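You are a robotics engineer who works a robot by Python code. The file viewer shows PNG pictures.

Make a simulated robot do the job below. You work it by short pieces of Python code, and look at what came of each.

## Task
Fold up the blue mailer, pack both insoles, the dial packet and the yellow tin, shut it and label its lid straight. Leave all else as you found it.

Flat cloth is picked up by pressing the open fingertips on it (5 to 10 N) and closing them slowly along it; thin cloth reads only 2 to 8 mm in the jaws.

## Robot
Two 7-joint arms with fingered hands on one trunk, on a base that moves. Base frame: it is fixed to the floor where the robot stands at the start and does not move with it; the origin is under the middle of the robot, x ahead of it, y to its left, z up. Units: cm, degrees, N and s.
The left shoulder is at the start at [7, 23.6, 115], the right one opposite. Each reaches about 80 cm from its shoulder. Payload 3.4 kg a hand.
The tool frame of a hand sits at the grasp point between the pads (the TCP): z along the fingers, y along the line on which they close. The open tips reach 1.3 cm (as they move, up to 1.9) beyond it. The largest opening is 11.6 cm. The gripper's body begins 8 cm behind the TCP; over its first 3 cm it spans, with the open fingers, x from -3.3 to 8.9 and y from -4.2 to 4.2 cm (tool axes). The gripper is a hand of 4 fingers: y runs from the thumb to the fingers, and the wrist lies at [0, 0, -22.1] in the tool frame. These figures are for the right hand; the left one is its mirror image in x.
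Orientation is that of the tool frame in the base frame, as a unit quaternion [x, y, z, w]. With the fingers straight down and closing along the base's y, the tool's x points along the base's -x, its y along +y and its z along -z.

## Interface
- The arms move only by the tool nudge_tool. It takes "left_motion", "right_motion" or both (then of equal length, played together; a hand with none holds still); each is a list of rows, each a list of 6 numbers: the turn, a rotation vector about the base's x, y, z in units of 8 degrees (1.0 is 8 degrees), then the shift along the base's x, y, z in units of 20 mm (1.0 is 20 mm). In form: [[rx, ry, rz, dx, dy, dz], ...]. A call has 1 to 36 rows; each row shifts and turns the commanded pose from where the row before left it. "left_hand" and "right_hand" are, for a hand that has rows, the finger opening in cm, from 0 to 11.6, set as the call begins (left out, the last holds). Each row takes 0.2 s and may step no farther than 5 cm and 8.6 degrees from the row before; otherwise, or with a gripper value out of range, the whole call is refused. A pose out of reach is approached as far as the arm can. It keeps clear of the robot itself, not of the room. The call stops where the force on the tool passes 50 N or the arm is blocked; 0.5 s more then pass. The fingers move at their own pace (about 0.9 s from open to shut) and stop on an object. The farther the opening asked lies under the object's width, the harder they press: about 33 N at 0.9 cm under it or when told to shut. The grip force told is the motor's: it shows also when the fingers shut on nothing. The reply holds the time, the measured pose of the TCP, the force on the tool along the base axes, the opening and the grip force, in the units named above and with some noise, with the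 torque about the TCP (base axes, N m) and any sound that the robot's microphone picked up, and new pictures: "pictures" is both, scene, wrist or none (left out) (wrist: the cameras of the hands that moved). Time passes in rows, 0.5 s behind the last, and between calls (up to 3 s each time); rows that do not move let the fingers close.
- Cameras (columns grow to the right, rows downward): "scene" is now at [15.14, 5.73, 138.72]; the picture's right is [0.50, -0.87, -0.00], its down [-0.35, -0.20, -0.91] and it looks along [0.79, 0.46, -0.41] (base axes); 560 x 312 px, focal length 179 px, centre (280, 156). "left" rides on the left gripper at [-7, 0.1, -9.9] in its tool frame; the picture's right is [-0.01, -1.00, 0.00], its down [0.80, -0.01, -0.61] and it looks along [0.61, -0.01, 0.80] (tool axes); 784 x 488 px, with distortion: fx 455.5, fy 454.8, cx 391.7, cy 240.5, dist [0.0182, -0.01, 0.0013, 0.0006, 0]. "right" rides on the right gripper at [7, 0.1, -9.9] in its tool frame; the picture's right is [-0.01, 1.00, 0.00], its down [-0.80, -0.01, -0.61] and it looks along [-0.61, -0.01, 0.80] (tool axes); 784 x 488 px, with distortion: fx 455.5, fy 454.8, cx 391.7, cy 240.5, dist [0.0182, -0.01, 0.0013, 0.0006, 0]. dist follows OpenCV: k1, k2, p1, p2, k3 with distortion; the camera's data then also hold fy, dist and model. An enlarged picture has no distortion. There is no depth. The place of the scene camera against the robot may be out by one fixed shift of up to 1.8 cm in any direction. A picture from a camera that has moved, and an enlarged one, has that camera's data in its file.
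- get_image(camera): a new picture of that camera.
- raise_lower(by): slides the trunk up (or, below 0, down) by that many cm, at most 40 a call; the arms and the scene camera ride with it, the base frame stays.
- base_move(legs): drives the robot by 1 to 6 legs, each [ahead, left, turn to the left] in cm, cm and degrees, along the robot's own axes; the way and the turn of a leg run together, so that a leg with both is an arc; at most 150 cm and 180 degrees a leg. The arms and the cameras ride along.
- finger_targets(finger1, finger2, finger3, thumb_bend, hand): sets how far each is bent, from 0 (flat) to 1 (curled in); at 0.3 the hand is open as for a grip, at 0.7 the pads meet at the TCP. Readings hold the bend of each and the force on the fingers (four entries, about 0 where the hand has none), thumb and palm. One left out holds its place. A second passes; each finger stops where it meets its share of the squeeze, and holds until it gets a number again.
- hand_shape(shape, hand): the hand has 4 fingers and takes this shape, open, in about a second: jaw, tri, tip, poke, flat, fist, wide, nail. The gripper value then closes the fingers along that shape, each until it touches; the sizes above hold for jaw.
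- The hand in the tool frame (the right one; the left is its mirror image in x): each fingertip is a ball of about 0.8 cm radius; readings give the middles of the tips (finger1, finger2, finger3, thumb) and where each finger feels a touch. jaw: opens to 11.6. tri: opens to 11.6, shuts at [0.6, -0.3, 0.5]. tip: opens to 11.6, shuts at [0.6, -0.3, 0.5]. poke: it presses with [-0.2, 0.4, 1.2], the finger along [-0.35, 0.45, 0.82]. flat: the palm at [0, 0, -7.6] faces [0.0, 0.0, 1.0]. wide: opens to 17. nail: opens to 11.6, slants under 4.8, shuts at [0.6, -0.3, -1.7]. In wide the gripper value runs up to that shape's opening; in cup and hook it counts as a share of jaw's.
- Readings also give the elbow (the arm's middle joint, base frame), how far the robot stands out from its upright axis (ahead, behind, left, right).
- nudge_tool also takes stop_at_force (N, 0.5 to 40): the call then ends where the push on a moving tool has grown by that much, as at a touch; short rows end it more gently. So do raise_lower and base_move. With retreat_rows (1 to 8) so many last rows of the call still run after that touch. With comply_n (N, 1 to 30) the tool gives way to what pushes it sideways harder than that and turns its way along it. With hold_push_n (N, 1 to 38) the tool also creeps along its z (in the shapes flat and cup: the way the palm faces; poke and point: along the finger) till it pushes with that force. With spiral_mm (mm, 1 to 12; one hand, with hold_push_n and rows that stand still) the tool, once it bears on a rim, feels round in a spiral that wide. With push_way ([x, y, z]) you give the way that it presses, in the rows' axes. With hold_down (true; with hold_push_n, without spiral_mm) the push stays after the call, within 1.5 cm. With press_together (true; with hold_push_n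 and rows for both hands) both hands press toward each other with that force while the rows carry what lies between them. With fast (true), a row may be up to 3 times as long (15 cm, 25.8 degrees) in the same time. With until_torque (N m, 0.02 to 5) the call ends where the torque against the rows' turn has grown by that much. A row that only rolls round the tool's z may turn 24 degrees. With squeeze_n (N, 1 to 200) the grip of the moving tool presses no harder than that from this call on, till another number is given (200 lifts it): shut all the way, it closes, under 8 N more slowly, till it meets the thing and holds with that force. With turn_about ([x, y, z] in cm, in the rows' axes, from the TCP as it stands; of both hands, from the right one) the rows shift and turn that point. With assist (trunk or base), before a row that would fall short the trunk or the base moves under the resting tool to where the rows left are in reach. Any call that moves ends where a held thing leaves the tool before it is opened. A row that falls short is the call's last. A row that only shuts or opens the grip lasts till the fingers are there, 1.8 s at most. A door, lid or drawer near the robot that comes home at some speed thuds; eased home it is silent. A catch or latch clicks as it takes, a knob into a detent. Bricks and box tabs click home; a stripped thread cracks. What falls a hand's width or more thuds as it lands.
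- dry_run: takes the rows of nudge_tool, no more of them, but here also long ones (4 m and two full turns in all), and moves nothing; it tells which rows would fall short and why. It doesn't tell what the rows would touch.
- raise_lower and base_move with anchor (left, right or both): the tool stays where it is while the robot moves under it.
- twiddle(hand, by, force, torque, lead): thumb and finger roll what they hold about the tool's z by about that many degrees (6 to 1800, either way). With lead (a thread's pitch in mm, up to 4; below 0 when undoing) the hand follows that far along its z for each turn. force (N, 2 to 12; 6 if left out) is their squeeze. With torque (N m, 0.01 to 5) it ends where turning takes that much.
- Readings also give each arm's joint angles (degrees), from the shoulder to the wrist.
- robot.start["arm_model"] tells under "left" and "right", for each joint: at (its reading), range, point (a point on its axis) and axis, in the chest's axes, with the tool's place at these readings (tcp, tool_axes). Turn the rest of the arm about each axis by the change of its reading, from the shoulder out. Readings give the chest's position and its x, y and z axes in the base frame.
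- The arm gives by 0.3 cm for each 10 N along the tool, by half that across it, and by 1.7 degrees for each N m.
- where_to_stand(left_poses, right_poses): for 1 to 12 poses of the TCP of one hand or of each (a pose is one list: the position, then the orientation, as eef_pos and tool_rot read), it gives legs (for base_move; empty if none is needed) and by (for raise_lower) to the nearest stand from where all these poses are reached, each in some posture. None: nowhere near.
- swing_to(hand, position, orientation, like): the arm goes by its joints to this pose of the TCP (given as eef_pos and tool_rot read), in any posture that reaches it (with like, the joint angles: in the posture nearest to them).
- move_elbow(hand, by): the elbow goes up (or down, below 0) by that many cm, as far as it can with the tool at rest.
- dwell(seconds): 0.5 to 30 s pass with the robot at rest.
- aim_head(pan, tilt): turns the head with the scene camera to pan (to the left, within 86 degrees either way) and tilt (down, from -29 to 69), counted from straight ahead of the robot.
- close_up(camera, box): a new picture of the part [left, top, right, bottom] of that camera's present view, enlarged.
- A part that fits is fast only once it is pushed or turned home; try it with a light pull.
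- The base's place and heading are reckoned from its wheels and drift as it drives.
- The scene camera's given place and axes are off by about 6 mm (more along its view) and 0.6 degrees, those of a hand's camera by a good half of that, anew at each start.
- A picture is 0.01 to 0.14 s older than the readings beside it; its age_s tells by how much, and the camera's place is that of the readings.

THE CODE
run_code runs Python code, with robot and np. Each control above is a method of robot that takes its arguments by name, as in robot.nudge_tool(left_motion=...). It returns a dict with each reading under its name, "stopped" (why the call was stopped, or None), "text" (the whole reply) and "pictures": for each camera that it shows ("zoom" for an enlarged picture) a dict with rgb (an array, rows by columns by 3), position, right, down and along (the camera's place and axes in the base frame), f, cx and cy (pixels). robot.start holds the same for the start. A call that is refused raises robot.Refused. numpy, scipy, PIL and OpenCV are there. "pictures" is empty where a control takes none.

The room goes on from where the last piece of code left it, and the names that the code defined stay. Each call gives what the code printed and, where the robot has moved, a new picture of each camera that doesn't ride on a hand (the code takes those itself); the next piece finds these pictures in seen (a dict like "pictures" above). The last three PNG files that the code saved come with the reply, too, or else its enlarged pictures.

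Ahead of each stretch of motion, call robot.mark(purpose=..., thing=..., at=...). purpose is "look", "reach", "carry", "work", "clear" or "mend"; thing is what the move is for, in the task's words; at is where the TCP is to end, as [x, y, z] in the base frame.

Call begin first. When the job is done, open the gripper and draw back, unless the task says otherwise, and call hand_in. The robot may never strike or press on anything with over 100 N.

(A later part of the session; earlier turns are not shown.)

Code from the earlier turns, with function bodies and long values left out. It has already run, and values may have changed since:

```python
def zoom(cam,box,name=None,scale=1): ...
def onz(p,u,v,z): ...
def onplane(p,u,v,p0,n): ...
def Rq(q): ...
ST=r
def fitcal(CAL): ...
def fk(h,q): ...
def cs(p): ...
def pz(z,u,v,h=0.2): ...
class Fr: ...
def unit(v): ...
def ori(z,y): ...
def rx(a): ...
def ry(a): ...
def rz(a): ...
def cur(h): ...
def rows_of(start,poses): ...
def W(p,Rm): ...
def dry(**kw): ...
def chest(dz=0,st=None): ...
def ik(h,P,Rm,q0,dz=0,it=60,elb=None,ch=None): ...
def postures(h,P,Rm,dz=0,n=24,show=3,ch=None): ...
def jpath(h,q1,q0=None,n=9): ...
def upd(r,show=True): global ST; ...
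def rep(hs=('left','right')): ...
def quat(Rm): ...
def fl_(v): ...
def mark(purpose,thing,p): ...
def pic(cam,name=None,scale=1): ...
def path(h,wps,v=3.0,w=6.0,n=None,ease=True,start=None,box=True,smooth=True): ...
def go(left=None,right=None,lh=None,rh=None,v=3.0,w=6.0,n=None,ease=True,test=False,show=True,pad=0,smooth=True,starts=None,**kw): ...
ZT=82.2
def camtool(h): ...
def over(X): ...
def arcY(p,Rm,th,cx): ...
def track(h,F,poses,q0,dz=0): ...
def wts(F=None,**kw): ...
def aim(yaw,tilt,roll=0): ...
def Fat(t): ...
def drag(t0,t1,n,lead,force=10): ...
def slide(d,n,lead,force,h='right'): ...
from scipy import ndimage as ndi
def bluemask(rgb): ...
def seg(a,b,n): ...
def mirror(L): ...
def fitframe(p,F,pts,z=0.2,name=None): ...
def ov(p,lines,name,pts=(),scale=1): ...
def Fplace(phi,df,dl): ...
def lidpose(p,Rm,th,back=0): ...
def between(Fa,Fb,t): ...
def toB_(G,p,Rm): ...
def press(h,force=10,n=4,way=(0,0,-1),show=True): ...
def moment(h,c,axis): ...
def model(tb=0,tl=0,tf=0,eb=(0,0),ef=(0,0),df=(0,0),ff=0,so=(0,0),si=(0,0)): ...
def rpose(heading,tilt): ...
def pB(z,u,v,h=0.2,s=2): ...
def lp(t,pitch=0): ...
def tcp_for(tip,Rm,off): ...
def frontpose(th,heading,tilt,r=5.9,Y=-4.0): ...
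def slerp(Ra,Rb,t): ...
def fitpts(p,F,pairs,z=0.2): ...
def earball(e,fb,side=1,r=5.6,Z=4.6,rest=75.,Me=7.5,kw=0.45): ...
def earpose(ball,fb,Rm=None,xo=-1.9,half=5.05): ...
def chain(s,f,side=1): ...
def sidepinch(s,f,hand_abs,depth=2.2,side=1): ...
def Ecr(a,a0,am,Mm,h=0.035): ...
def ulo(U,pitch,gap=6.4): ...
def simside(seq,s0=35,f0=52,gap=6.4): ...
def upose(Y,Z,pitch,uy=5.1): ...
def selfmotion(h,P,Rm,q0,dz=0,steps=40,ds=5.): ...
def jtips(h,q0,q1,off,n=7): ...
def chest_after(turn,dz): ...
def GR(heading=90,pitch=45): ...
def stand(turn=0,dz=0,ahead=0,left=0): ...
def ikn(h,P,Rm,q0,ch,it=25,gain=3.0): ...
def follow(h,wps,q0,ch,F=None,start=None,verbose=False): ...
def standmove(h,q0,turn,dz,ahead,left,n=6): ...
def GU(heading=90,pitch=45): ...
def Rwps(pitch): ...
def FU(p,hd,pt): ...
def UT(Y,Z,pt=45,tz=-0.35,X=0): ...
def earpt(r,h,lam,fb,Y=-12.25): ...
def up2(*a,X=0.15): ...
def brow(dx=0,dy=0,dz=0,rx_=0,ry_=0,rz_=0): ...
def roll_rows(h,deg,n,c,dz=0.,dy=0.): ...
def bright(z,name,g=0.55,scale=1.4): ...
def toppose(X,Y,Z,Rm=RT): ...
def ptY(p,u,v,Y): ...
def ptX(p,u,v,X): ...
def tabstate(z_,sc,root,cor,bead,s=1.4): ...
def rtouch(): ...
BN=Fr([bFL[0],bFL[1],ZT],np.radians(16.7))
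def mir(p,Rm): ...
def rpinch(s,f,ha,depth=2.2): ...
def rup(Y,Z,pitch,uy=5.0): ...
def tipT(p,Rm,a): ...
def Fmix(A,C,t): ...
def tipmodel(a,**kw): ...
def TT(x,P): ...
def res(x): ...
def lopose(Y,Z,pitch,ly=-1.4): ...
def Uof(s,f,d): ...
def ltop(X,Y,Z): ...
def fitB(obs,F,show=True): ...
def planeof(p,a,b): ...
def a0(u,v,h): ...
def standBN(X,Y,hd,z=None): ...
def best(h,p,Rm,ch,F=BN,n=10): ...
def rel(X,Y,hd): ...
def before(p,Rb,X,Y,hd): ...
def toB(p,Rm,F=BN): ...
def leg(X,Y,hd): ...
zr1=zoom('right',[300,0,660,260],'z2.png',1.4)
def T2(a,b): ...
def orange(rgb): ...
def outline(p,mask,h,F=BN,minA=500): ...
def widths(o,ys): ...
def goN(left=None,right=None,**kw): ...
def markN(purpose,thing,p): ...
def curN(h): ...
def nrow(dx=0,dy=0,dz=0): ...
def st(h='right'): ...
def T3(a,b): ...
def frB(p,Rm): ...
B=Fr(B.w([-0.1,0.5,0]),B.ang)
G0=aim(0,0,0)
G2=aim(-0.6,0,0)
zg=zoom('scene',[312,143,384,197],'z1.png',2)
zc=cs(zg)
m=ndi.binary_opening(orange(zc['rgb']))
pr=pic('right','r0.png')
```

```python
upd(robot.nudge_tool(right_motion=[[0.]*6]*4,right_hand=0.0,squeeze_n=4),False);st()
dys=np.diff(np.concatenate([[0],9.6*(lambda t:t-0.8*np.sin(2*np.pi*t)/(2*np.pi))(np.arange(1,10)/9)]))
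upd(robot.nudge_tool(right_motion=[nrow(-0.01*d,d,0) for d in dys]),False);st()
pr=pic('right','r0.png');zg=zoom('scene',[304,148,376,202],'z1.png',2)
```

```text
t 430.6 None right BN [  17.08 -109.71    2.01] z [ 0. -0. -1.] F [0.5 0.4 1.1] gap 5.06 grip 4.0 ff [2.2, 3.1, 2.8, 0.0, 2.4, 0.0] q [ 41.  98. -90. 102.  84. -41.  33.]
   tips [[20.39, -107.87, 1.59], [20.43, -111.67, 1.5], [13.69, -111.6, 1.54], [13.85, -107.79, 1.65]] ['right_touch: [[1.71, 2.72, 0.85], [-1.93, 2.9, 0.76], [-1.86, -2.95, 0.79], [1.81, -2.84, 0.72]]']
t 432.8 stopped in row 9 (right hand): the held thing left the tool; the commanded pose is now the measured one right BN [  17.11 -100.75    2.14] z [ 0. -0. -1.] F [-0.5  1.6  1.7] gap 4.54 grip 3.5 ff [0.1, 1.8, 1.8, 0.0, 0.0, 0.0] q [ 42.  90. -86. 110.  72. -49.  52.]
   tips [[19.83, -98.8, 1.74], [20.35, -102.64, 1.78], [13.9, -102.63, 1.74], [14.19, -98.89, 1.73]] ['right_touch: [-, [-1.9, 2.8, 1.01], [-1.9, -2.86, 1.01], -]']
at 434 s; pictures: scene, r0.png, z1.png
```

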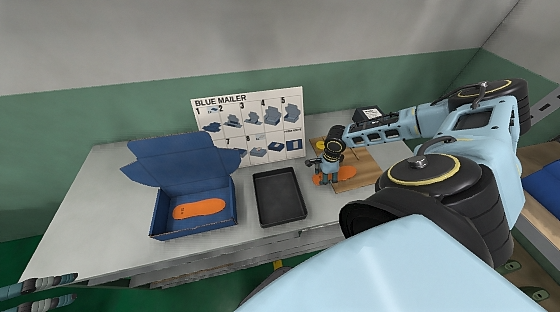

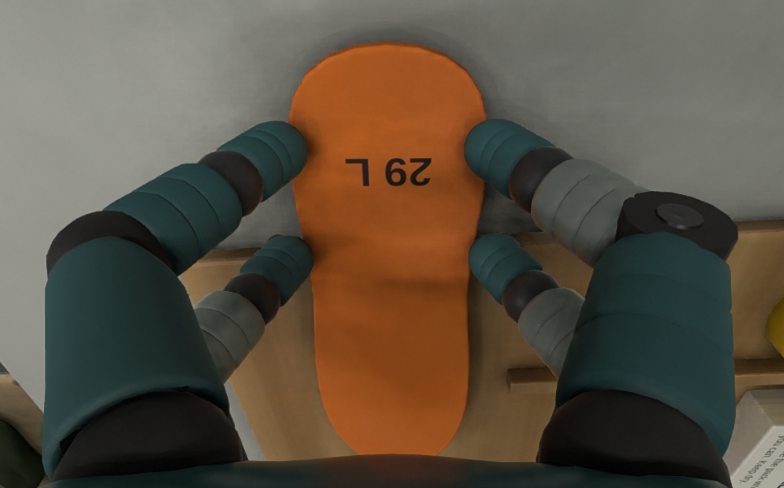

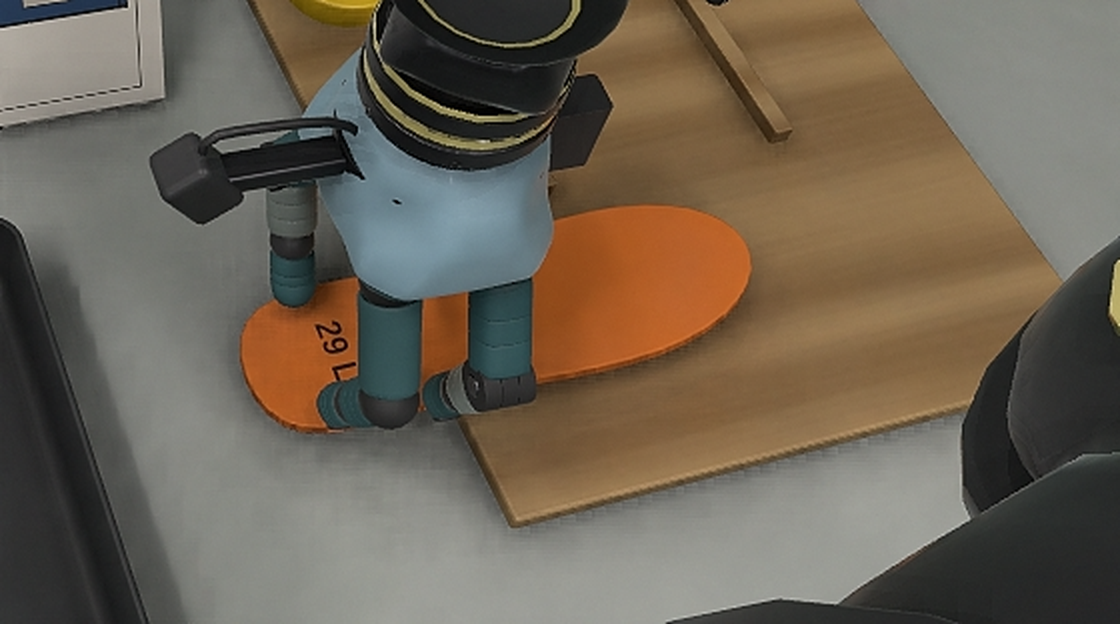

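```python
print('edge',BN.b(onz(pr,225,250,ZT+0.25)).round(2),BN.b(onz(pr,600,227,ZT+0.25)).round(2))
upd(robot.nudge_tool(right_motion=[[0.]*6,nrow(-0.05,0.45,0),nrow(0,0.45,0)],right_hand=6.8),False)
upd(robot.nudge_tool(right_motion=[nrow(0,0,-0.3)]*3,stop_at_force=2.5),False);st()
pr=pic('right','r0.png')
```

```text
edge [  11.6  -103.17    0.25] [  23.73 -102.44    0.25]
t 439.2 None right BN [ 16.89 -99.93   1.09] z [ 0.   -0.01 -1.  ] F [ 0.7  0.8 -0.1] gap 6.88 grip 0.0 ff [0.1, 0.0, 0.0, 0.0, 0.1, 0.1] q [ 42.  88. -86. 109.  70. -50.  55.]
   tips [[21.07, -98.04, 0.66], [21.08, -101.8, 0.64], [12.56, -101.88, 0.57], [12.68, -97.98, 0.6]] []
at 439 s; pictures: scene, r0.png
```

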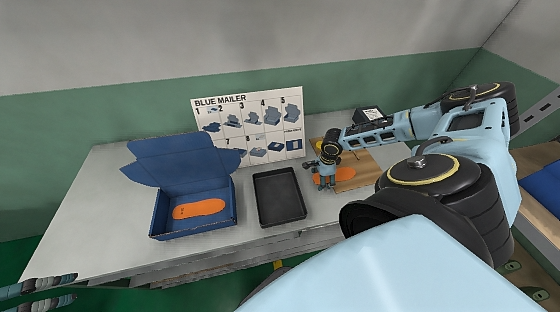

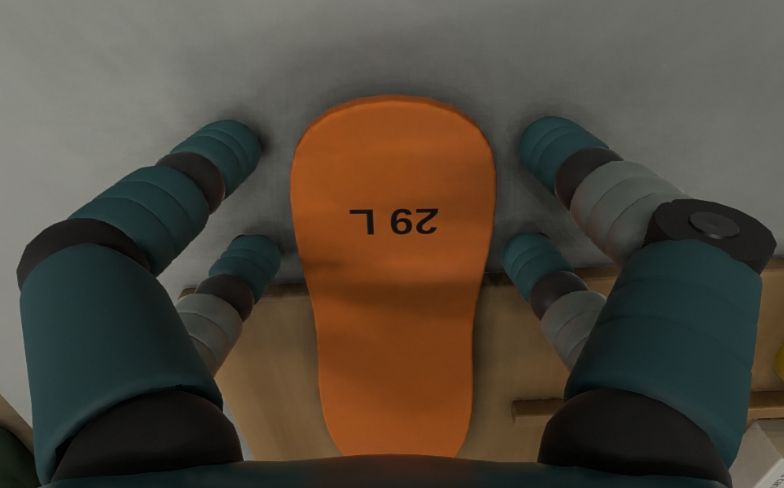

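```python
upd(robot.nudge_tool(right_motion=[nrow(0.1,0,0.2)]+[[0.]*6]*6,right_hand=0.0,squeeze_n=9),False);st()
markN('carry','left insole',[14.6,-45.5,1.8])
upd(robot.nudge_tool(right_motion=[nrow(0,0,0.5),nrow(0,0,0.9),nrow(0,0,1.2)]),False);st()
pr=pic('right','r0.png');zg=zoom('scene',[304,148,376,202],'z1.png',2)
```

```text
t 441.0 None right BN [  17.16 -100.03    1.36] z [ 0.   -0.01 -1.  ] F [ 0.1 -0.3  0.1] gap 4.83 grip 8.8 ff [8.0, 8.3, 7.6, 0.0, 8.6, 0.0] q [ 42.  88. -86. 109.  70. -50.  55.]
   tips [[20.4, -98.1, 0.8], [20.61, -101.97, 0.89], [13.73, -101.91, 0.8], [14.08, -98.08, 0.86]] ['right_touch: [[1.7, 2.62, 0.44], [-1.89, 2.9, 0.5], [-1.91, -2.78, 0.49], [1.7, -2.52, 0.47]]']
t 442.2 None right BN [  17.1  -100.11    3.95] z [ 0.   -0.01 -1.  ] F [-0.2  0.1  0.3] gap 4.83 grip 8.5 ff [8.5, 8.1, 7.7, 0.1, 8.9, 0.0] q [ 43.  92. -84. 113.  72. -52.  54.]
   tips [[20.35, -98.18, 3.39], [20.56, -102.05, 3.48], [13.67, -101.99, 3.39], [14.03, -98.16, 3.45]] ['right_touch: [[1.65, 2.62, 0.51], [-1.86, 2.87, 0.51], [-1.93, -2.83, 0.48], [1.67, -2.57, 0.53]]']
at 442 s; pictures: scene, r0.png, z1.png
```

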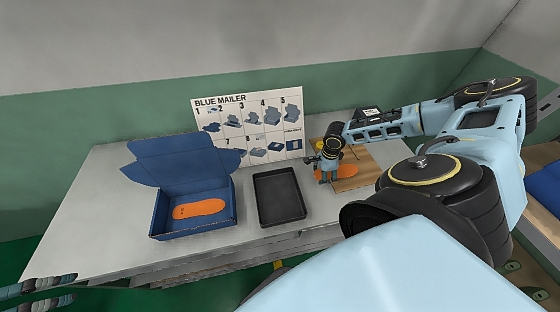

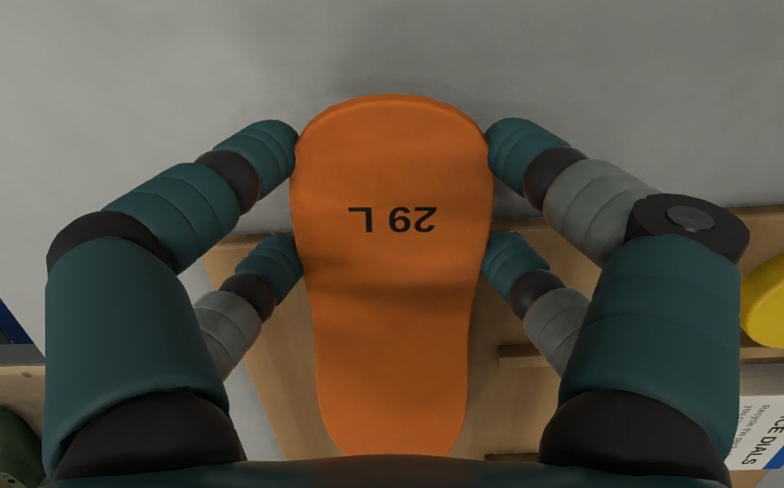

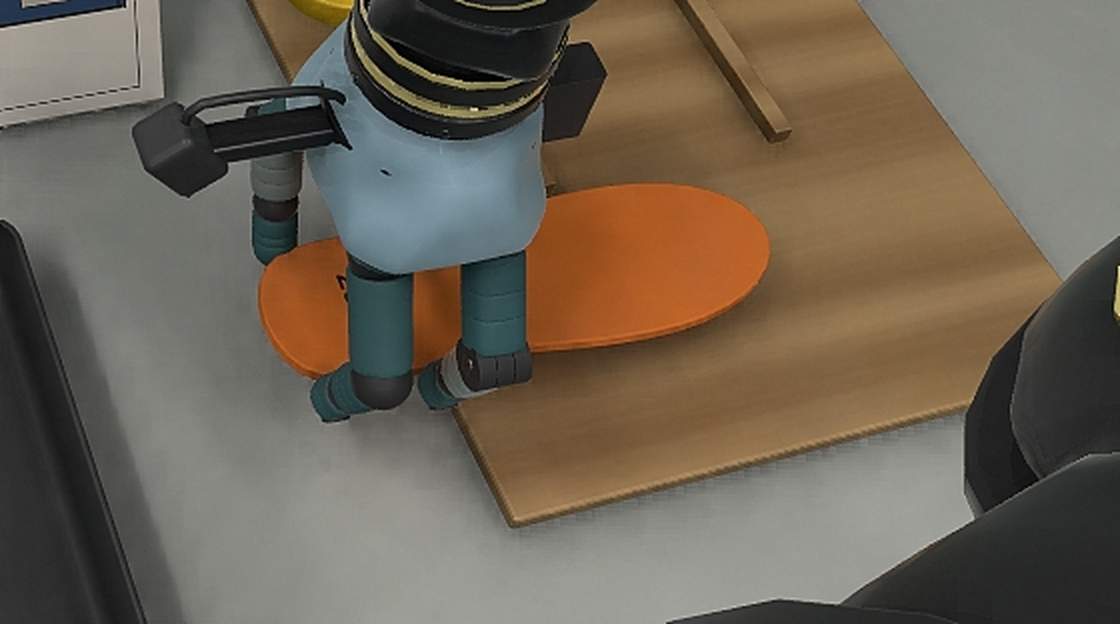

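```python
G0L=aim(0.4,0,0)
wp=[([16.2,-97,8.5],G2),([13.5,-85,12],G2),([13,-66,12.5],frB([0,0,0],G0L)[1]),frB([0.2,3.2,12],G0L),frB([0.7,5.3,9.5],G0L),frB([0.7,5.4,2.6],G0L)]
goN(right=wp,v=4.0,test=True)
q,e,m=follow('right',[(np.array(p,float),R_) for p,R_ in wp],ST['right_joint angles'],chest(),BN,verbose=True)
```

```text
20 rows; right hand would fall short: row 20 (row 20: the arm would meet the robot's body; short by 2.2 cm and 0.0 degrees; the last pose is in reach with the trunk moved by -5.0 cm; with assist the robot looks for a place from which the rows are in reach)
right fingertips at the last pose, as now bent (base frame): [[50.1, 70.1, 84.3], [51.4, 66.6, 84.3], [44.8, 64.6, 84.2], [44.0, 68.4, 84.4]]
     [ 16.2 -97.    8.5] [ 46.  94. -79. 121.  74. -60.  58.] err 0.0 m 23 elbow [  -0. -117.   46.]
     [ 13.5 -85.   12. ] [ 51.  77. -74. 129.  69. -78.  79.] err 0.0 m 15 elbow [   5. -113.   42.]
     [ 13.  -66.   12.5] [ 65.  37. -84. 106.  69. -87.  95.] err 0.0 m 28 elbow [ 13. -96.  37.]
     [ 14.1 -48.4  12. ] [ 74.  -3. -90.  56.  76. -82.  86.] err 0.0 m 20 elbow [  9. -78.  39.]
     [ 14.6 -46.3   9.5] [ 72. -12. -91.  39.  76. -78.  79.] err 0.0 m 11 elbow [  6. -75.  38.]
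     [ 14.6 -46.2   2.6] [ 64. -23. -90.   5.  75. -68.  63.] err 8.8 m 0 elbow [  1. -72.  36.]
at 442 s; pictures: scene
```

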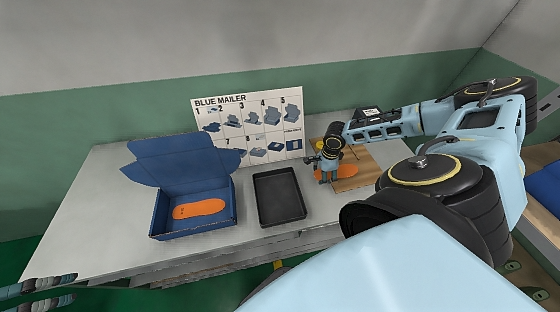

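```python
goN(right=wp[:-1],v=4.0,show=False);st();print(B.b(cur('right')[0]))
pr=pic('right','r0.png');zb=zoom('scene',[115,120,265,250],'z.png',2)
```

```text
t 447.1 None right BN [ 14.68 -46.05   9.41] z [ 0.  0. -1.] F [ 0.5 -0.   0.2] gap 4.84 grip 8.7 ff [7.4, 8.0, 7.3, 0.0, 8.1, 0.0] q [ 66. -11. -78.  41.  62. -83.  78.]
   tips [[17.92, -44.12, 8.87], [18.06, -48.01, 8.92], [11.24, -47.92, 8.84], [11.6, -44.1, 8.93]] ['right_touch: [[1.72, 2.7, 0.36], [-1.81, 2.9, 0.55], [-1.9, -2.78, 0.49], [1.66, -2.46, 0.48]]']
[0.75 5.53 9.41]
at 447 s; pictures: scene, r0.png, z.png
```

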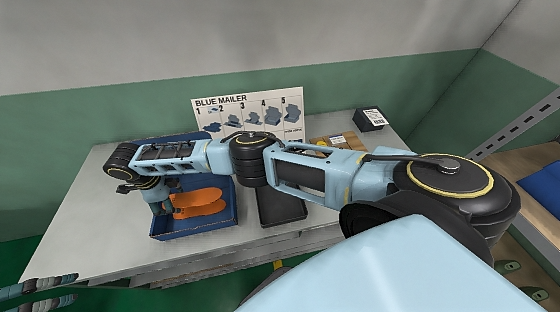

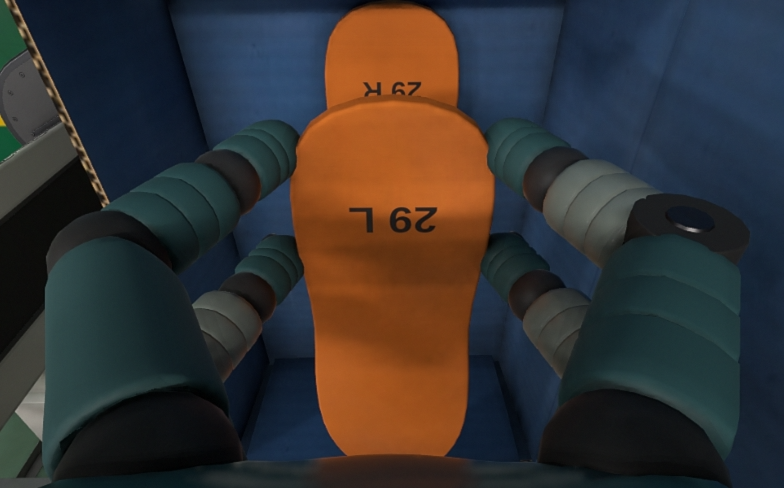

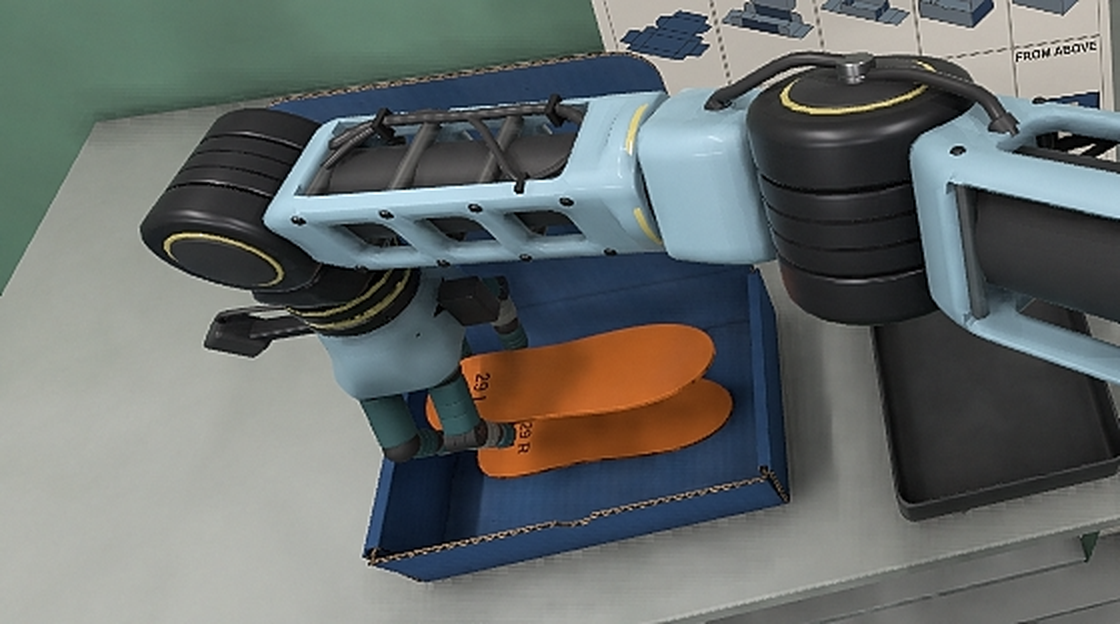

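```python
upd(robot.raise_lower(by=-7.7),False);st()
mark('clear','left insole',[0.3,2,11])
upd(robot.nudge_tool(right_motion=[[0.]*6,[0.]*6],right_hand=6.6),False);st()
pr=pic('right','r0.png')
```

```text
t 448.8 None right BN [ 14.65 -46.08   1.85] z [ 0.  0. -1.] F [-0.5  0.3 -0.2] gap 4.84 grip 8.9 ff [7.6, 8.0, 7.3, 0.1, 8.1, 0.0] q [ 67. -11. -79.  42.  64. -83.  78.]
   tips [[17.89, -44.15, 1.31], [18.03, -48.04, 1.36], [11.21, -47.96, 1.28], [11.57, -44.13, 1.37]] ['right_touch: [[1.74, 2.66, 0.32], [-1.88, 2.89, 0.45], [-1.9, -2.86, 0.47], [1.64, -2.47, 0.38]]']
t 449.9 None right BN [ 14.62 -46.06   1.81] z [ 0.  0. -1.] F [0.6 0.9 0.5] gap 6.65 grip 0.0 ff [0.0, 0.0, 0.1, 0.0, 0.0, 0.0] q [ 67. -11. -79.  42.  64. -83.  78.]
   tips [[18.76, -44.16, 1.33], [18.73, -47.95, 1.32], [10.5, -47.95, 1.27], [10.55, -44.14, 1.26]] []
at 450 s; pictures: scene, r0.png
```

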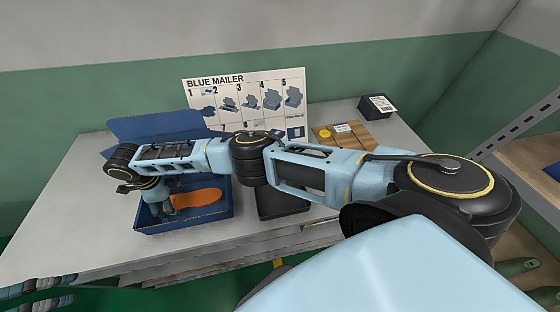

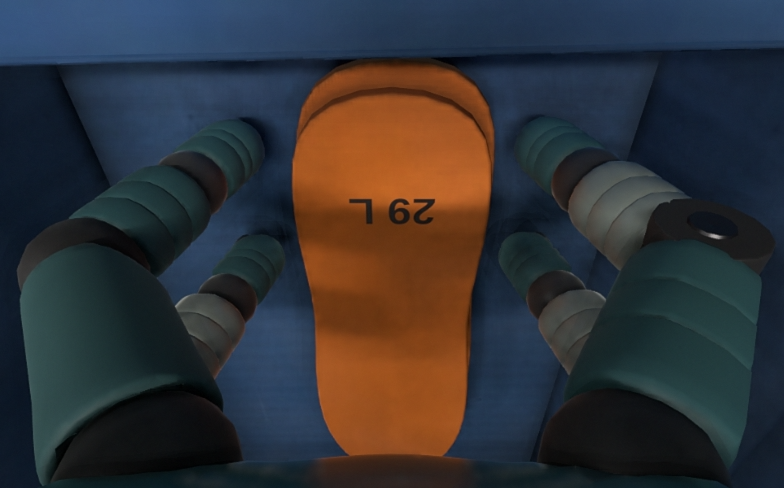

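```python
for h in (1.2,1.7):
    print(h,[BN.b(onz(zr1,u/1.4,v/1.4,ZT+h)).round(2).tolist() for u,v in ((674,70),(929,58),(850,388))])
zg=zoom('scene',[308,113,372,153],'z1.png',2);zc=cs(zg)
def yellow(rgb):
    a=rgb.astype(float);return (a[...,0]>130)&(a[...,1]>a[...,0]*0.72)&(a[...,2]<a[...,0]*0.35)
for o in outline(zc,ndi.binary_opening(yellow(zc['rgb']),iterations=2),1.15,minA=500): print('tin',o.min(0).round(2),o.max(0).round(2),((o.min(0)+o.max(0))/2).round(2))
```

```text
1.2 [[32.86, -111.64, 1.2], [37.82, -111.48, 1.2], [38.07, -118.52, 1.2]]
1.7 [[32.73, -111.53, 1.7], [37.59, -111.37, 1.7], [37.84, -118.28, 1.7]]
tin [  31.33 -109.3     1.15] [  37.17 -104.09    1.15] [  34.25 -106.69    1.15]
at 450 s; pictures: z1.png
```

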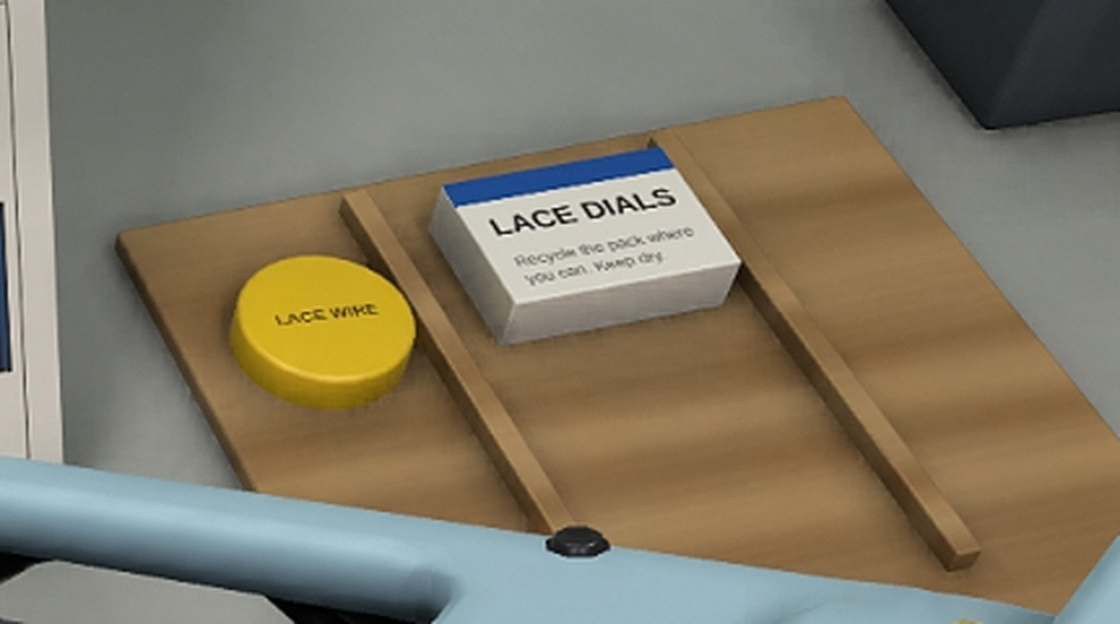

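```python
G3=aim(2,0,0)
markN('reach','dial packet',[35.3,-114.9,2.0])
wp=[frB([0.7,5.3,7],G0L),frB([0,1.5,11.5],G0),([14,-72,12],G3),([23,-100,10.5],G3),([33.5,-113,7],G3),([35.3,-114.9,3.8],G3)]
goN(right=wp,v=4.2,test=True)
goN(right=wp,v=4.2,rh=6.6,show=False);st()
pr=pic('right','r0.png');zb=zoom('scene',[105,105,255,245],'z.png',2)
```

```text
24 rows; every row is in reach
right fingertips at the last pose, as now bent (base frame): [[90.3, 10.5, 85.4], [91.5, 6.9, 85.5], [83.8, 4.3, 85.5], [82.6, 7.9, 85.4]]
t 456.2 None right BN [  35.33 -114.74    3.66] z [ 0. -0. -1.] F [ 0.9  0.6 -0.1] gap 6.61 grip 0.0 ff [0.1, 0.1, 0.0, 0.0, 0.0, 0.0] q [ 52.  75. -66.  53.  90. -74.  -0.]
   tips [[39.39, -112.69, 3.17], [39.5, -116.48, 3.19], [31.28, -116.8, 3.13], [31.18, -112.99, 3.09]] []
at 456 s; pictures: scene, r0.png, z.png
```

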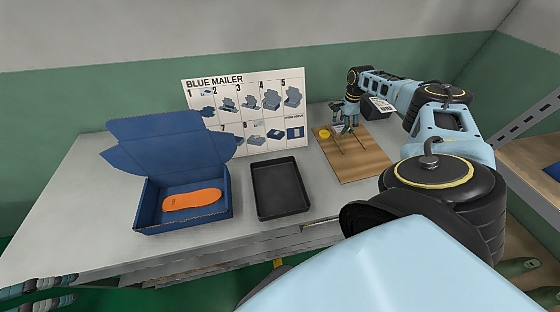

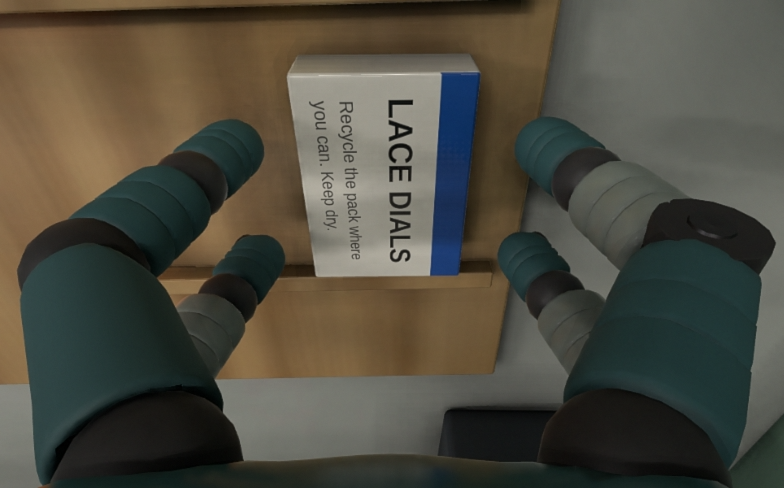

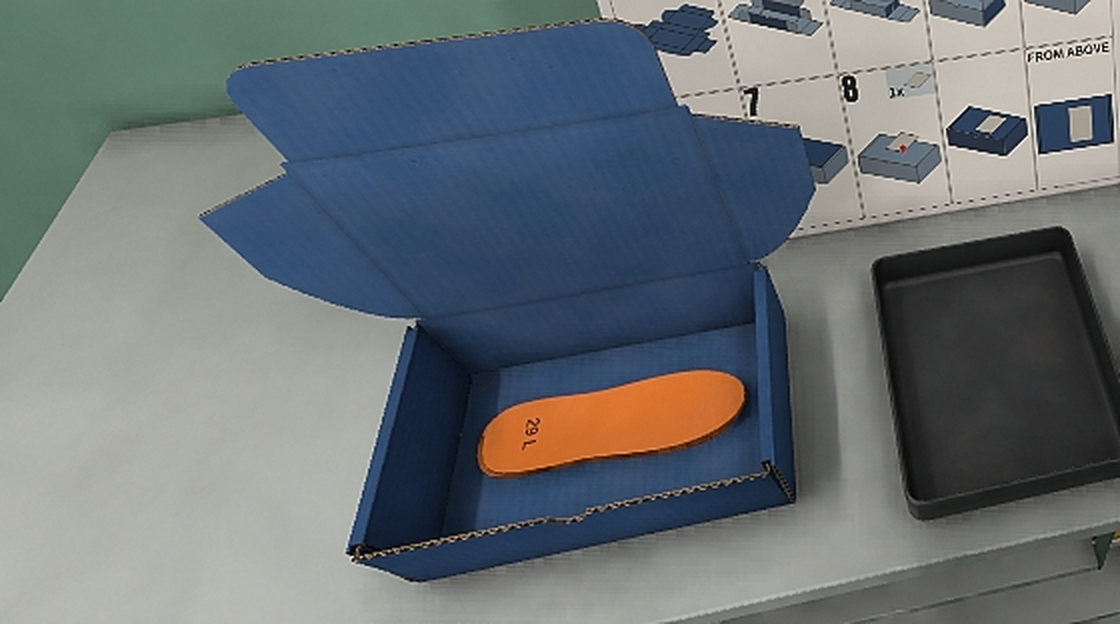

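```python
p,_=curN('right');dz=(2.02-p[2])/4
upd(robot.nudge_tool(right_motion=[nrow(-0.04,-0.03,dz)]*4,stop_at_force=3.0),False);st()
upd(robot.nudge_tool(right_motion=[[0.]*6]*6,right_hand=0.0,squeeze_n=8),False);st()
markN('carry','dial packet',frB([0.7,-4.2,2.4],G0)[0])
upd(robot.nudge_tool(right_motion=[nrow(0,0,0.6),nrow(0,0,1.0),nrow(-0.2,0,1.2)]),False);st()
pr=pic('right','r0.png')
```

```text
t 457.5 None right BN [  35.18 -115.09    2.11] z [-0. -0. -1.] F [-0.  -0.7  0.2] gap 6.61 grip 0.0 ff [0.1, 0.1, 0.1, 0.1, 0.0, 0.0] q [ 50.  74. -66.  50.  91. -72.  -2.]
   tips [[39.24, -113.03, 1.61], [39.36, -116.82, 1.62], [31.13, -117.15, 1.59], [31.04, -113.34, 1.56]] []
t 460.1 None right BN [  35.16 -115.13    2.14] z [ 0. -0. -1.] F [ 0.4 -0.5 -0.2] gap 4.43 grip 8.1 ff [7.0, 6.6, 6.1, 0.0, 7.3, 0.0] q [ 50.  74. -66.  51.  91. -72.  -2.]
   tips [[38.2, -113.19, 1.64], [38.31, -116.97, 1.67], [32.3, -117.1, 1.72], [32.12, -113.35, 1.77]] ['right_touch: [[1.83, 2.52, 0.45], [-1.94, 2.46, 0.52], [-2.04, -2.48, 0.45], [1.86, -2.34, 0.38]]']
t 461.2 None right BN [  34.83 -115.13    4.95] z [ 0. -0. -1.] F [-0.4  1.   0.2] gap 4.43 grip 7.5 ff [6.9, 6.6, 6.1, 0.0, 7.2, 0.0] q [ 51.  78. -65.  56.  90. -75.   1.]
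   tips [[37.87, -113.18, 4.45], [37.98, -116.96, 4.48], [31.97, -117.1, 4.53], [31.79, -113.34, 4.58]] ['right_touch: [[1.92, 2.42, 0.38], [-1.93, 2.46, 0.55], [-1.86, -2.42, 0.54], [1.9, -2.43, 0.47]]']
at 461 s; pictures: scene, r0.png
```

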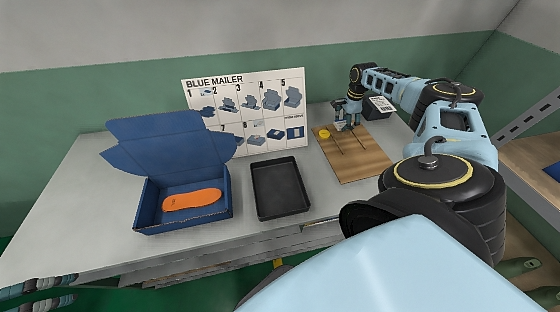

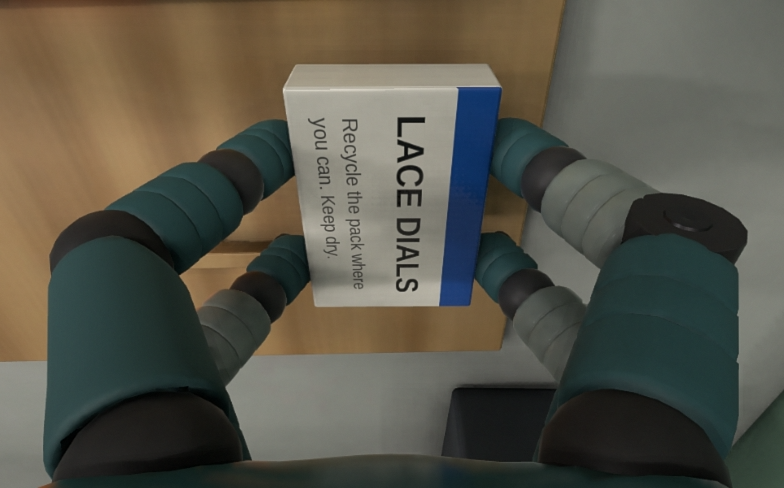

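```python
wp=[([29,-111,9],G3),([19,-98,11.5],G3),([13.5,-76,12],G3),frB([0,-7.5,11.5],G0),frB([0.7,-4.2,8],G0),frB([0.75,-4.1,3.3],G0)]
goN(right=wp,v=4.2,show=False);st()
upd(robot.nudge_tool(right_motion=[brow(0,0,-0.25)]*5,stop_at_force=2.0),False);st();print(B.b(cur('right')[0]))
pr=pic('right','r0.png')
```

```text
t 466.3 None right BN [ 14.61 -55.5    3.04] z [-0. -0. -1.] F [-0.4  0.2 -1. ] gap 4.46 grip 7.9 ff [6.7, 6.4, 6.0, 0.1, 6.9, 0.0] q [ 62.  14. -77.  79.  62. -90.  88.]
   tips [[17.72, -53.55, 2.6], [17.6, -57.39, 2.58], [11.67, -57.35, 2.63], [11.65, -53.59, 2.68]] ['right_touch: [[1.84, 2.67, 0.37], [-1.99, 2.54, 0.44], [-1.91, -2.39, 0.55], [1.94, -2.41, 0.45]]']
t 467.6 stopped in row 4 (right hand): the force on the tool changed by as much as was asked; the commanded pose now lies on the row's line, as far along as the tool got right BN [ 14.64 -55.58   2.69] z [ 0.  0. -1.] F [0.  0.7 1. ] gap 4.46 grip 7.7 ff [7.1, 7.1, 6.7, 0.0, 7.5, 0.0] q [ 61.  14. -77.  79.  62. -90.  88.]
   tips [[17.75, -53.63, 2.26], [17.63, -57.47, 2.23], [11.72, -57.41, 2.29], [11.68, -53.67, 2.33]] ['right_touch: [[1.98, 2.59, 0.41], [-1.95, 2.45, 0.47], [-1.98, -2.38, 0.41], [1.92, -2.44, 0.39]]']
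[ 0.87 -4.    2.69]
at 468 s; pictures: scene, r0.png
```

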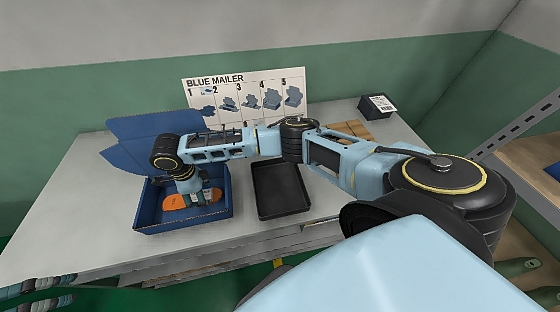

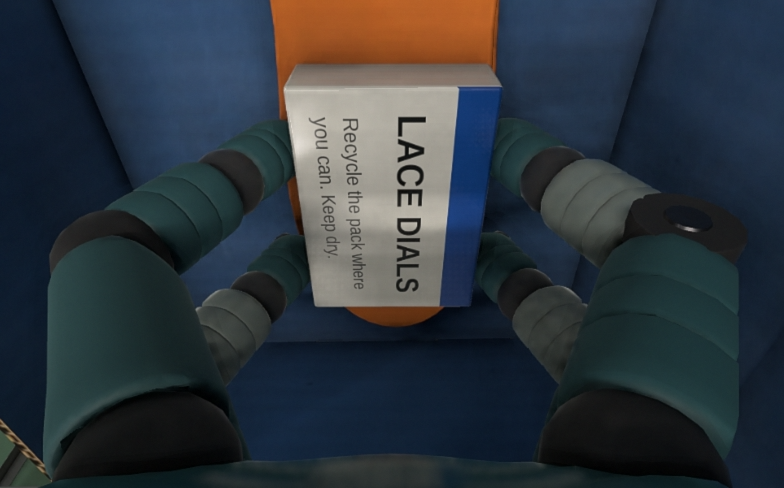

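```python
c0=BN.b(onz(zc,31,231,ZT));print('card foot R',c0.round(1))
sc_=cs(seen['scene'])
cl=BN.b(onz(cs(zb),790/2,238/2,ZT));print('foot mid',cl.round(1))
for uv in ((304.5,68),(307,110)): print(BN.b(onplane(sc_,*uv,BN.w(c0),BN.R[:,1])).round(1))
print(BN.b(onplane(zc,25,0,BN.w(c0),BN.R[:,1])).round(1))
print('rail',[BN.b(onz(zc,u/2,v/2,ZT+1.2)).round(2).tolist() for u,v in ((344,199),(420,322),(545,530))])
```

```text
card foot R [ 31.8 -98.2   0. ]
foot mid [ 30.2 -65.6   0. ]
[ 46.7 -98.2  25. ]
[ 38.4 -98.2  12.2]
[ 37.7 -98.2  11.4]
rail [[39.1, -109.12, 1.2], [33.84, -109.36, 1.2], [25.81, -109.63, 1.2]]
at 468 s; pictures: none, as the robot has not moved
```

```python
mark('clear','dial packet',[0,-7,11])
upd(robot.nudge_tool(right_motion=[[0.]*6,[0.]*6],right_hand=5.8),False)
G4=aim(1,4,0)
markN('reach','yellow tin',[33.9,-106.2,2.2])
wp=[frB([0.8,-4.1,7.5],G0),frB([0,-7.5,11.5],G0),([14,-78,11.5],G3),([23,-101,9.5],G4),([31.5,-106,6.3],G4),([33.7,-106.2,4.0],G4)]
goN(right=wp,v=4.2,show=False);st()
pr=pic('right','r0.png');zb=zoom('scene',[105,105,255,245],'z.png',2);zg=zoom('scene',[280,92,380,162],'z1.png',2)
```

```text
t 474.8 None right BN [  34.03 -105.97    4.32] z [ 0.07  0.01 -1.  ] F [-1.4 -0.3 -0.8] gap 5.77 grip 0.1 ff [0.0, 0.0, 0.0, 0.1, 0.0, 0.0] q [ 49.  80. -65.  78.  86. -70.  22.]
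   tips [[37.73, -103.94, 4.14], [37.73, -107.9, 4.01], [30.46, -107.87, 3.51], [30.34, -104.08, 3.64]] []
at 475 s; pictures: scene, r0.png, z.png, z1.png
```

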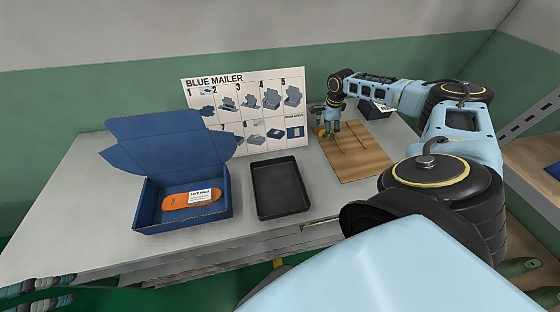

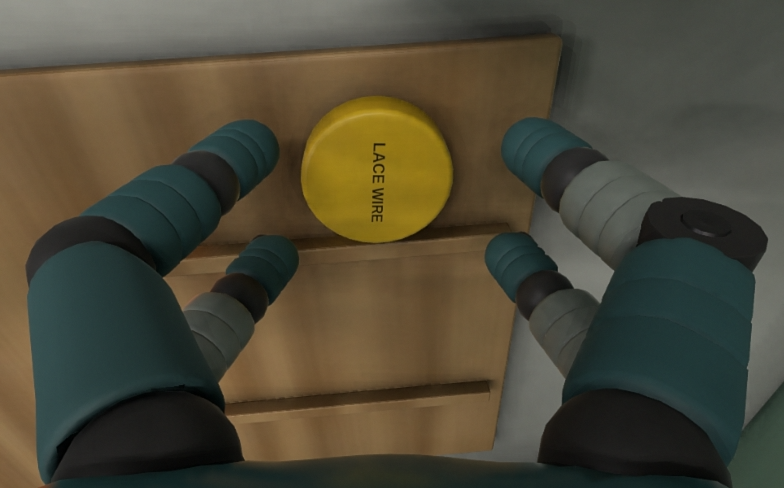

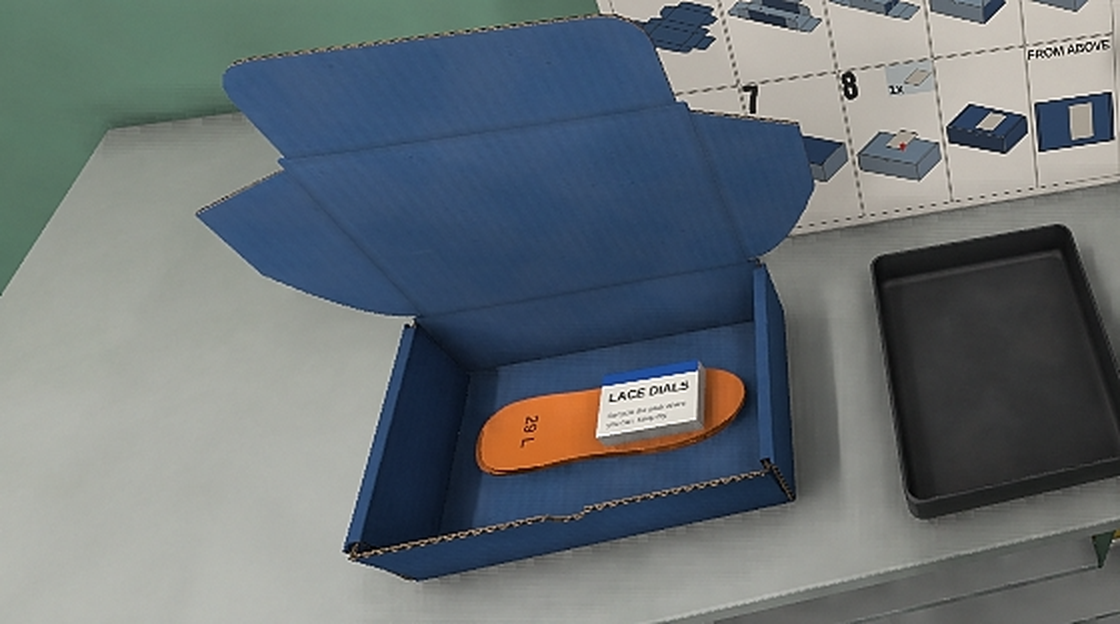

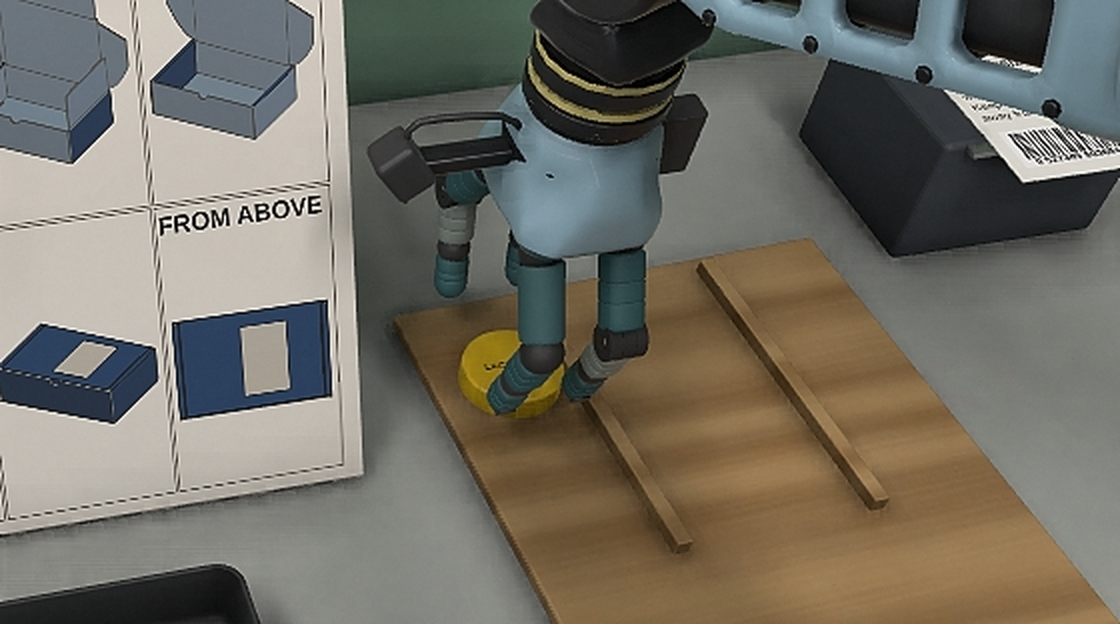

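```python
for o in outline(pr,ndi.binary_opening(yellow(pr['rgb'])&(pr['rgb'][...,2]<60),iterations=2),1.0,minA=3000): print('tin',o.min(0).round(2),o.max(0).round(2),((o.min(0)+o.max(0))/2).round(2))
print('centre text',BN.b(onz(pr,378,180,ZT+1.45)).round(2),'rail',BN.b(onz(pr,320,249,ZT+0.85)).round(2),BN.b(onz(pr,470,237,ZT+0.85)).round(2))
```

```text
tin [  31.43 -108.88    1.  ] [  36.13 -103.78    1.  ] [  33.78 -106.33    1.  ]
centre text [  33.77 -106.13    1.45] rail [  31.63 -109.27    0.85] [  37.15 -108.98    0.85]
at 475 s; pictures: none, as the robot has not moved
```

```python
G5=aim(1,1,0)
goN(right=[([33.8,-106.0,2.9],G5)],n=3,show=False)
p,_=curN('right');d=(np.array([33.78,-106.05,2.0])-p)/3
upd(robot.nudge_tool(right_motion=[nrow(*d)]*3,stop_at_force=3.0),False);st()
upd(robot.nudge_tool(right_motion=[[0.]*6]*7,right_hand=0.0,squeeze_n=7),False);st()
pr=pic('right','r0.png')
markN('carry','yellow tin',frB([0.7,4.2,2.6],G0)[0])
upd(robot.nudge_tool(right_motion=[nrow(0,0,0.6),nrow(-0.1,0,1.0),nrow(-0.4,0,1.2)]),False);st()
pr=pic('right','r1.png')
```

```text
t 476.9 None right BN [  33.83 -106.06    1.97] z [ 0.01 -0.   -1.  ] F [-1.3 -0.1 -0.4] gap 5.77 grip 0.1 ff [0.0, 0.1, 0.0, 0.1, 0.1, 0.0] q [ 49.  76. -65.  72.  86. -71.  19.]
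   tips [[37.51, -104.03, 1.57], [37.5, -107.99, 1.45], [30.21, -107.96, 1.38], [30.1, -104.17, 1.5]] []
t 479.0 None right BN [  33.82 -106.04    2.  ] z [ 0.01 -0.   -1.  ] F [-0.6  0.4  0.5] gap 2.88 grip 7.1 ff [5.0, 6.8, 7.1, 0.0, 5.4, 0.0] q [ 49.  76. -65.  72.  86. -72.  19.]
   tips [[35.65, -104.16, 1.66], [36.22, -107.93, 1.62], [31.27, -107.98, 1.44], [31.76, -104.16, 1.63]] ['right_touch: [[1.57, 1.46, 0.52], [-1.59, 1.95, 0.55], [-1.62, -2.13, 0.54], [1.54, -1.65, 0.46]]']
t 480.2 None right BN [  33.27 -106.02    4.77] z [ 0.01 -0.   -1.  ] F [ 0.4 -0.3 -0.4] gap 2.88 grip 7.6 ff [5.0, 6.8, 6.5, 0.0, 5.4, 0.0] q [ 50.  80. -64.  77.  86. -74.  21.]
   tips [[35.09, -104.14, 4.43], [35.67, -107.91, 4.4], [30.71, -107.96, 4.21], [31.2, -104.15, 4.39]] ['right_touch: [[1.59, 1.53, 0.55], [-1.59, 1.87, 0.46], [-1.64, -2.12, 0.56], [1.43, -1.56, 0.54]]']
at 480 s; pictures: scene, r0.png, r1.png
```

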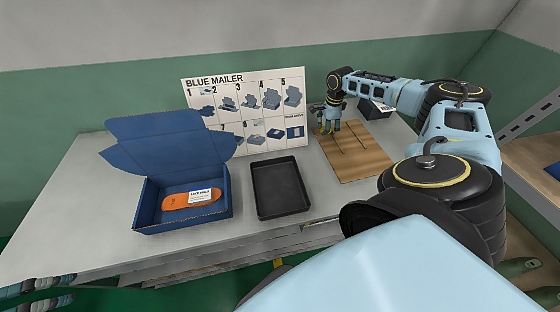

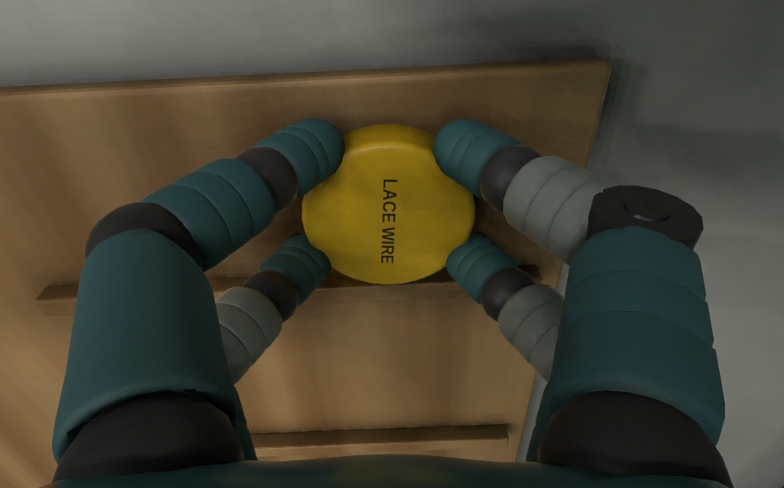

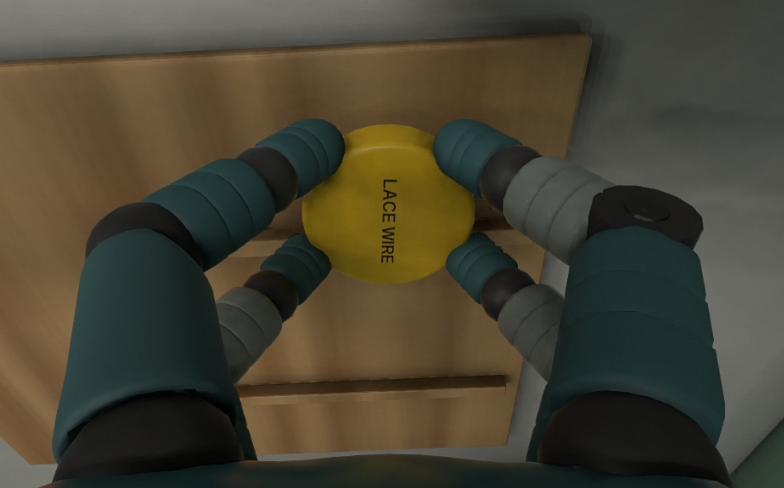

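```python
G0t=aim(0,1,0)
wp=[([27,-105,8.5],G5),([18,-95,11.5],G5),([13.5,-74,12],G5),frB([0,0,11.8],G0t),frB([0.75,3.9,8],G0t),frB([0.85,4.0,3.4],G0t)]
goN(right=wp,v=4.2,show=False);st()
upd(robot.nudge_tool(right_motion=[brow(0,0,-0.25)]*6,stop_at_force=2.0),False);st();print(B.b(cur('right')[0]))
pr=pic('right','r0.png')
```

```text
t 485.2 None right BN [ 14.58 -47.2    3.3 ] z [ 0.02 -0.   -1.  ] F [ 0.7 -0.5 -0.6] gap 2.68 grip 5.1 ff [5.4, 7.4, 6.9, 0.0, 5.4, 0.1] q [ 66.  -6. -76.  51.  60. -87.  82.]
   tips [[16.47, -45.4, 2.81], [16.92, -49.17, 2.94], [11.97, -49.06, 2.72], [12.58, -45.26, 2.92]] ['right_touch: [[1.45, 1.32, 0.49], [-1.63, 1.91, 0.47], [-1.6, -2.14, 0.46], [1.52, -1.61, 0.47]]']
t 486.6 stopped in row 5 (right hand): the force on the tool changed by as much as was asked; the commanded pose now lies on the row's line, as far along as the tool got right BN [ 14.77 -47.28   2.81] z [ 0.02  0.   -1.  ] F [-0.7 -0.3  1.1] gap 2.8 grip 5.4 ff [3.7, 6.3, 6.2, 0.0, 4.8, 0.1] q [ 65.  -6. -76.  51.  59. -86.  82.]
   tips [[16.73, -45.45, 2.42], [17.11, -49.24, 2.44], [12.15, -49.13, 2.23], [12.77, -45.33, 2.44]] ['right_touch: [[1.45, 1.41, 0.48], [-1.63, 1.87, 0.52], [-1.63, -2.11, 0.46], [1.45, -1.54, 0.51]]']
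[0.86 4.31 2.81]
at 487 s; pictures: scene, r0.png
```

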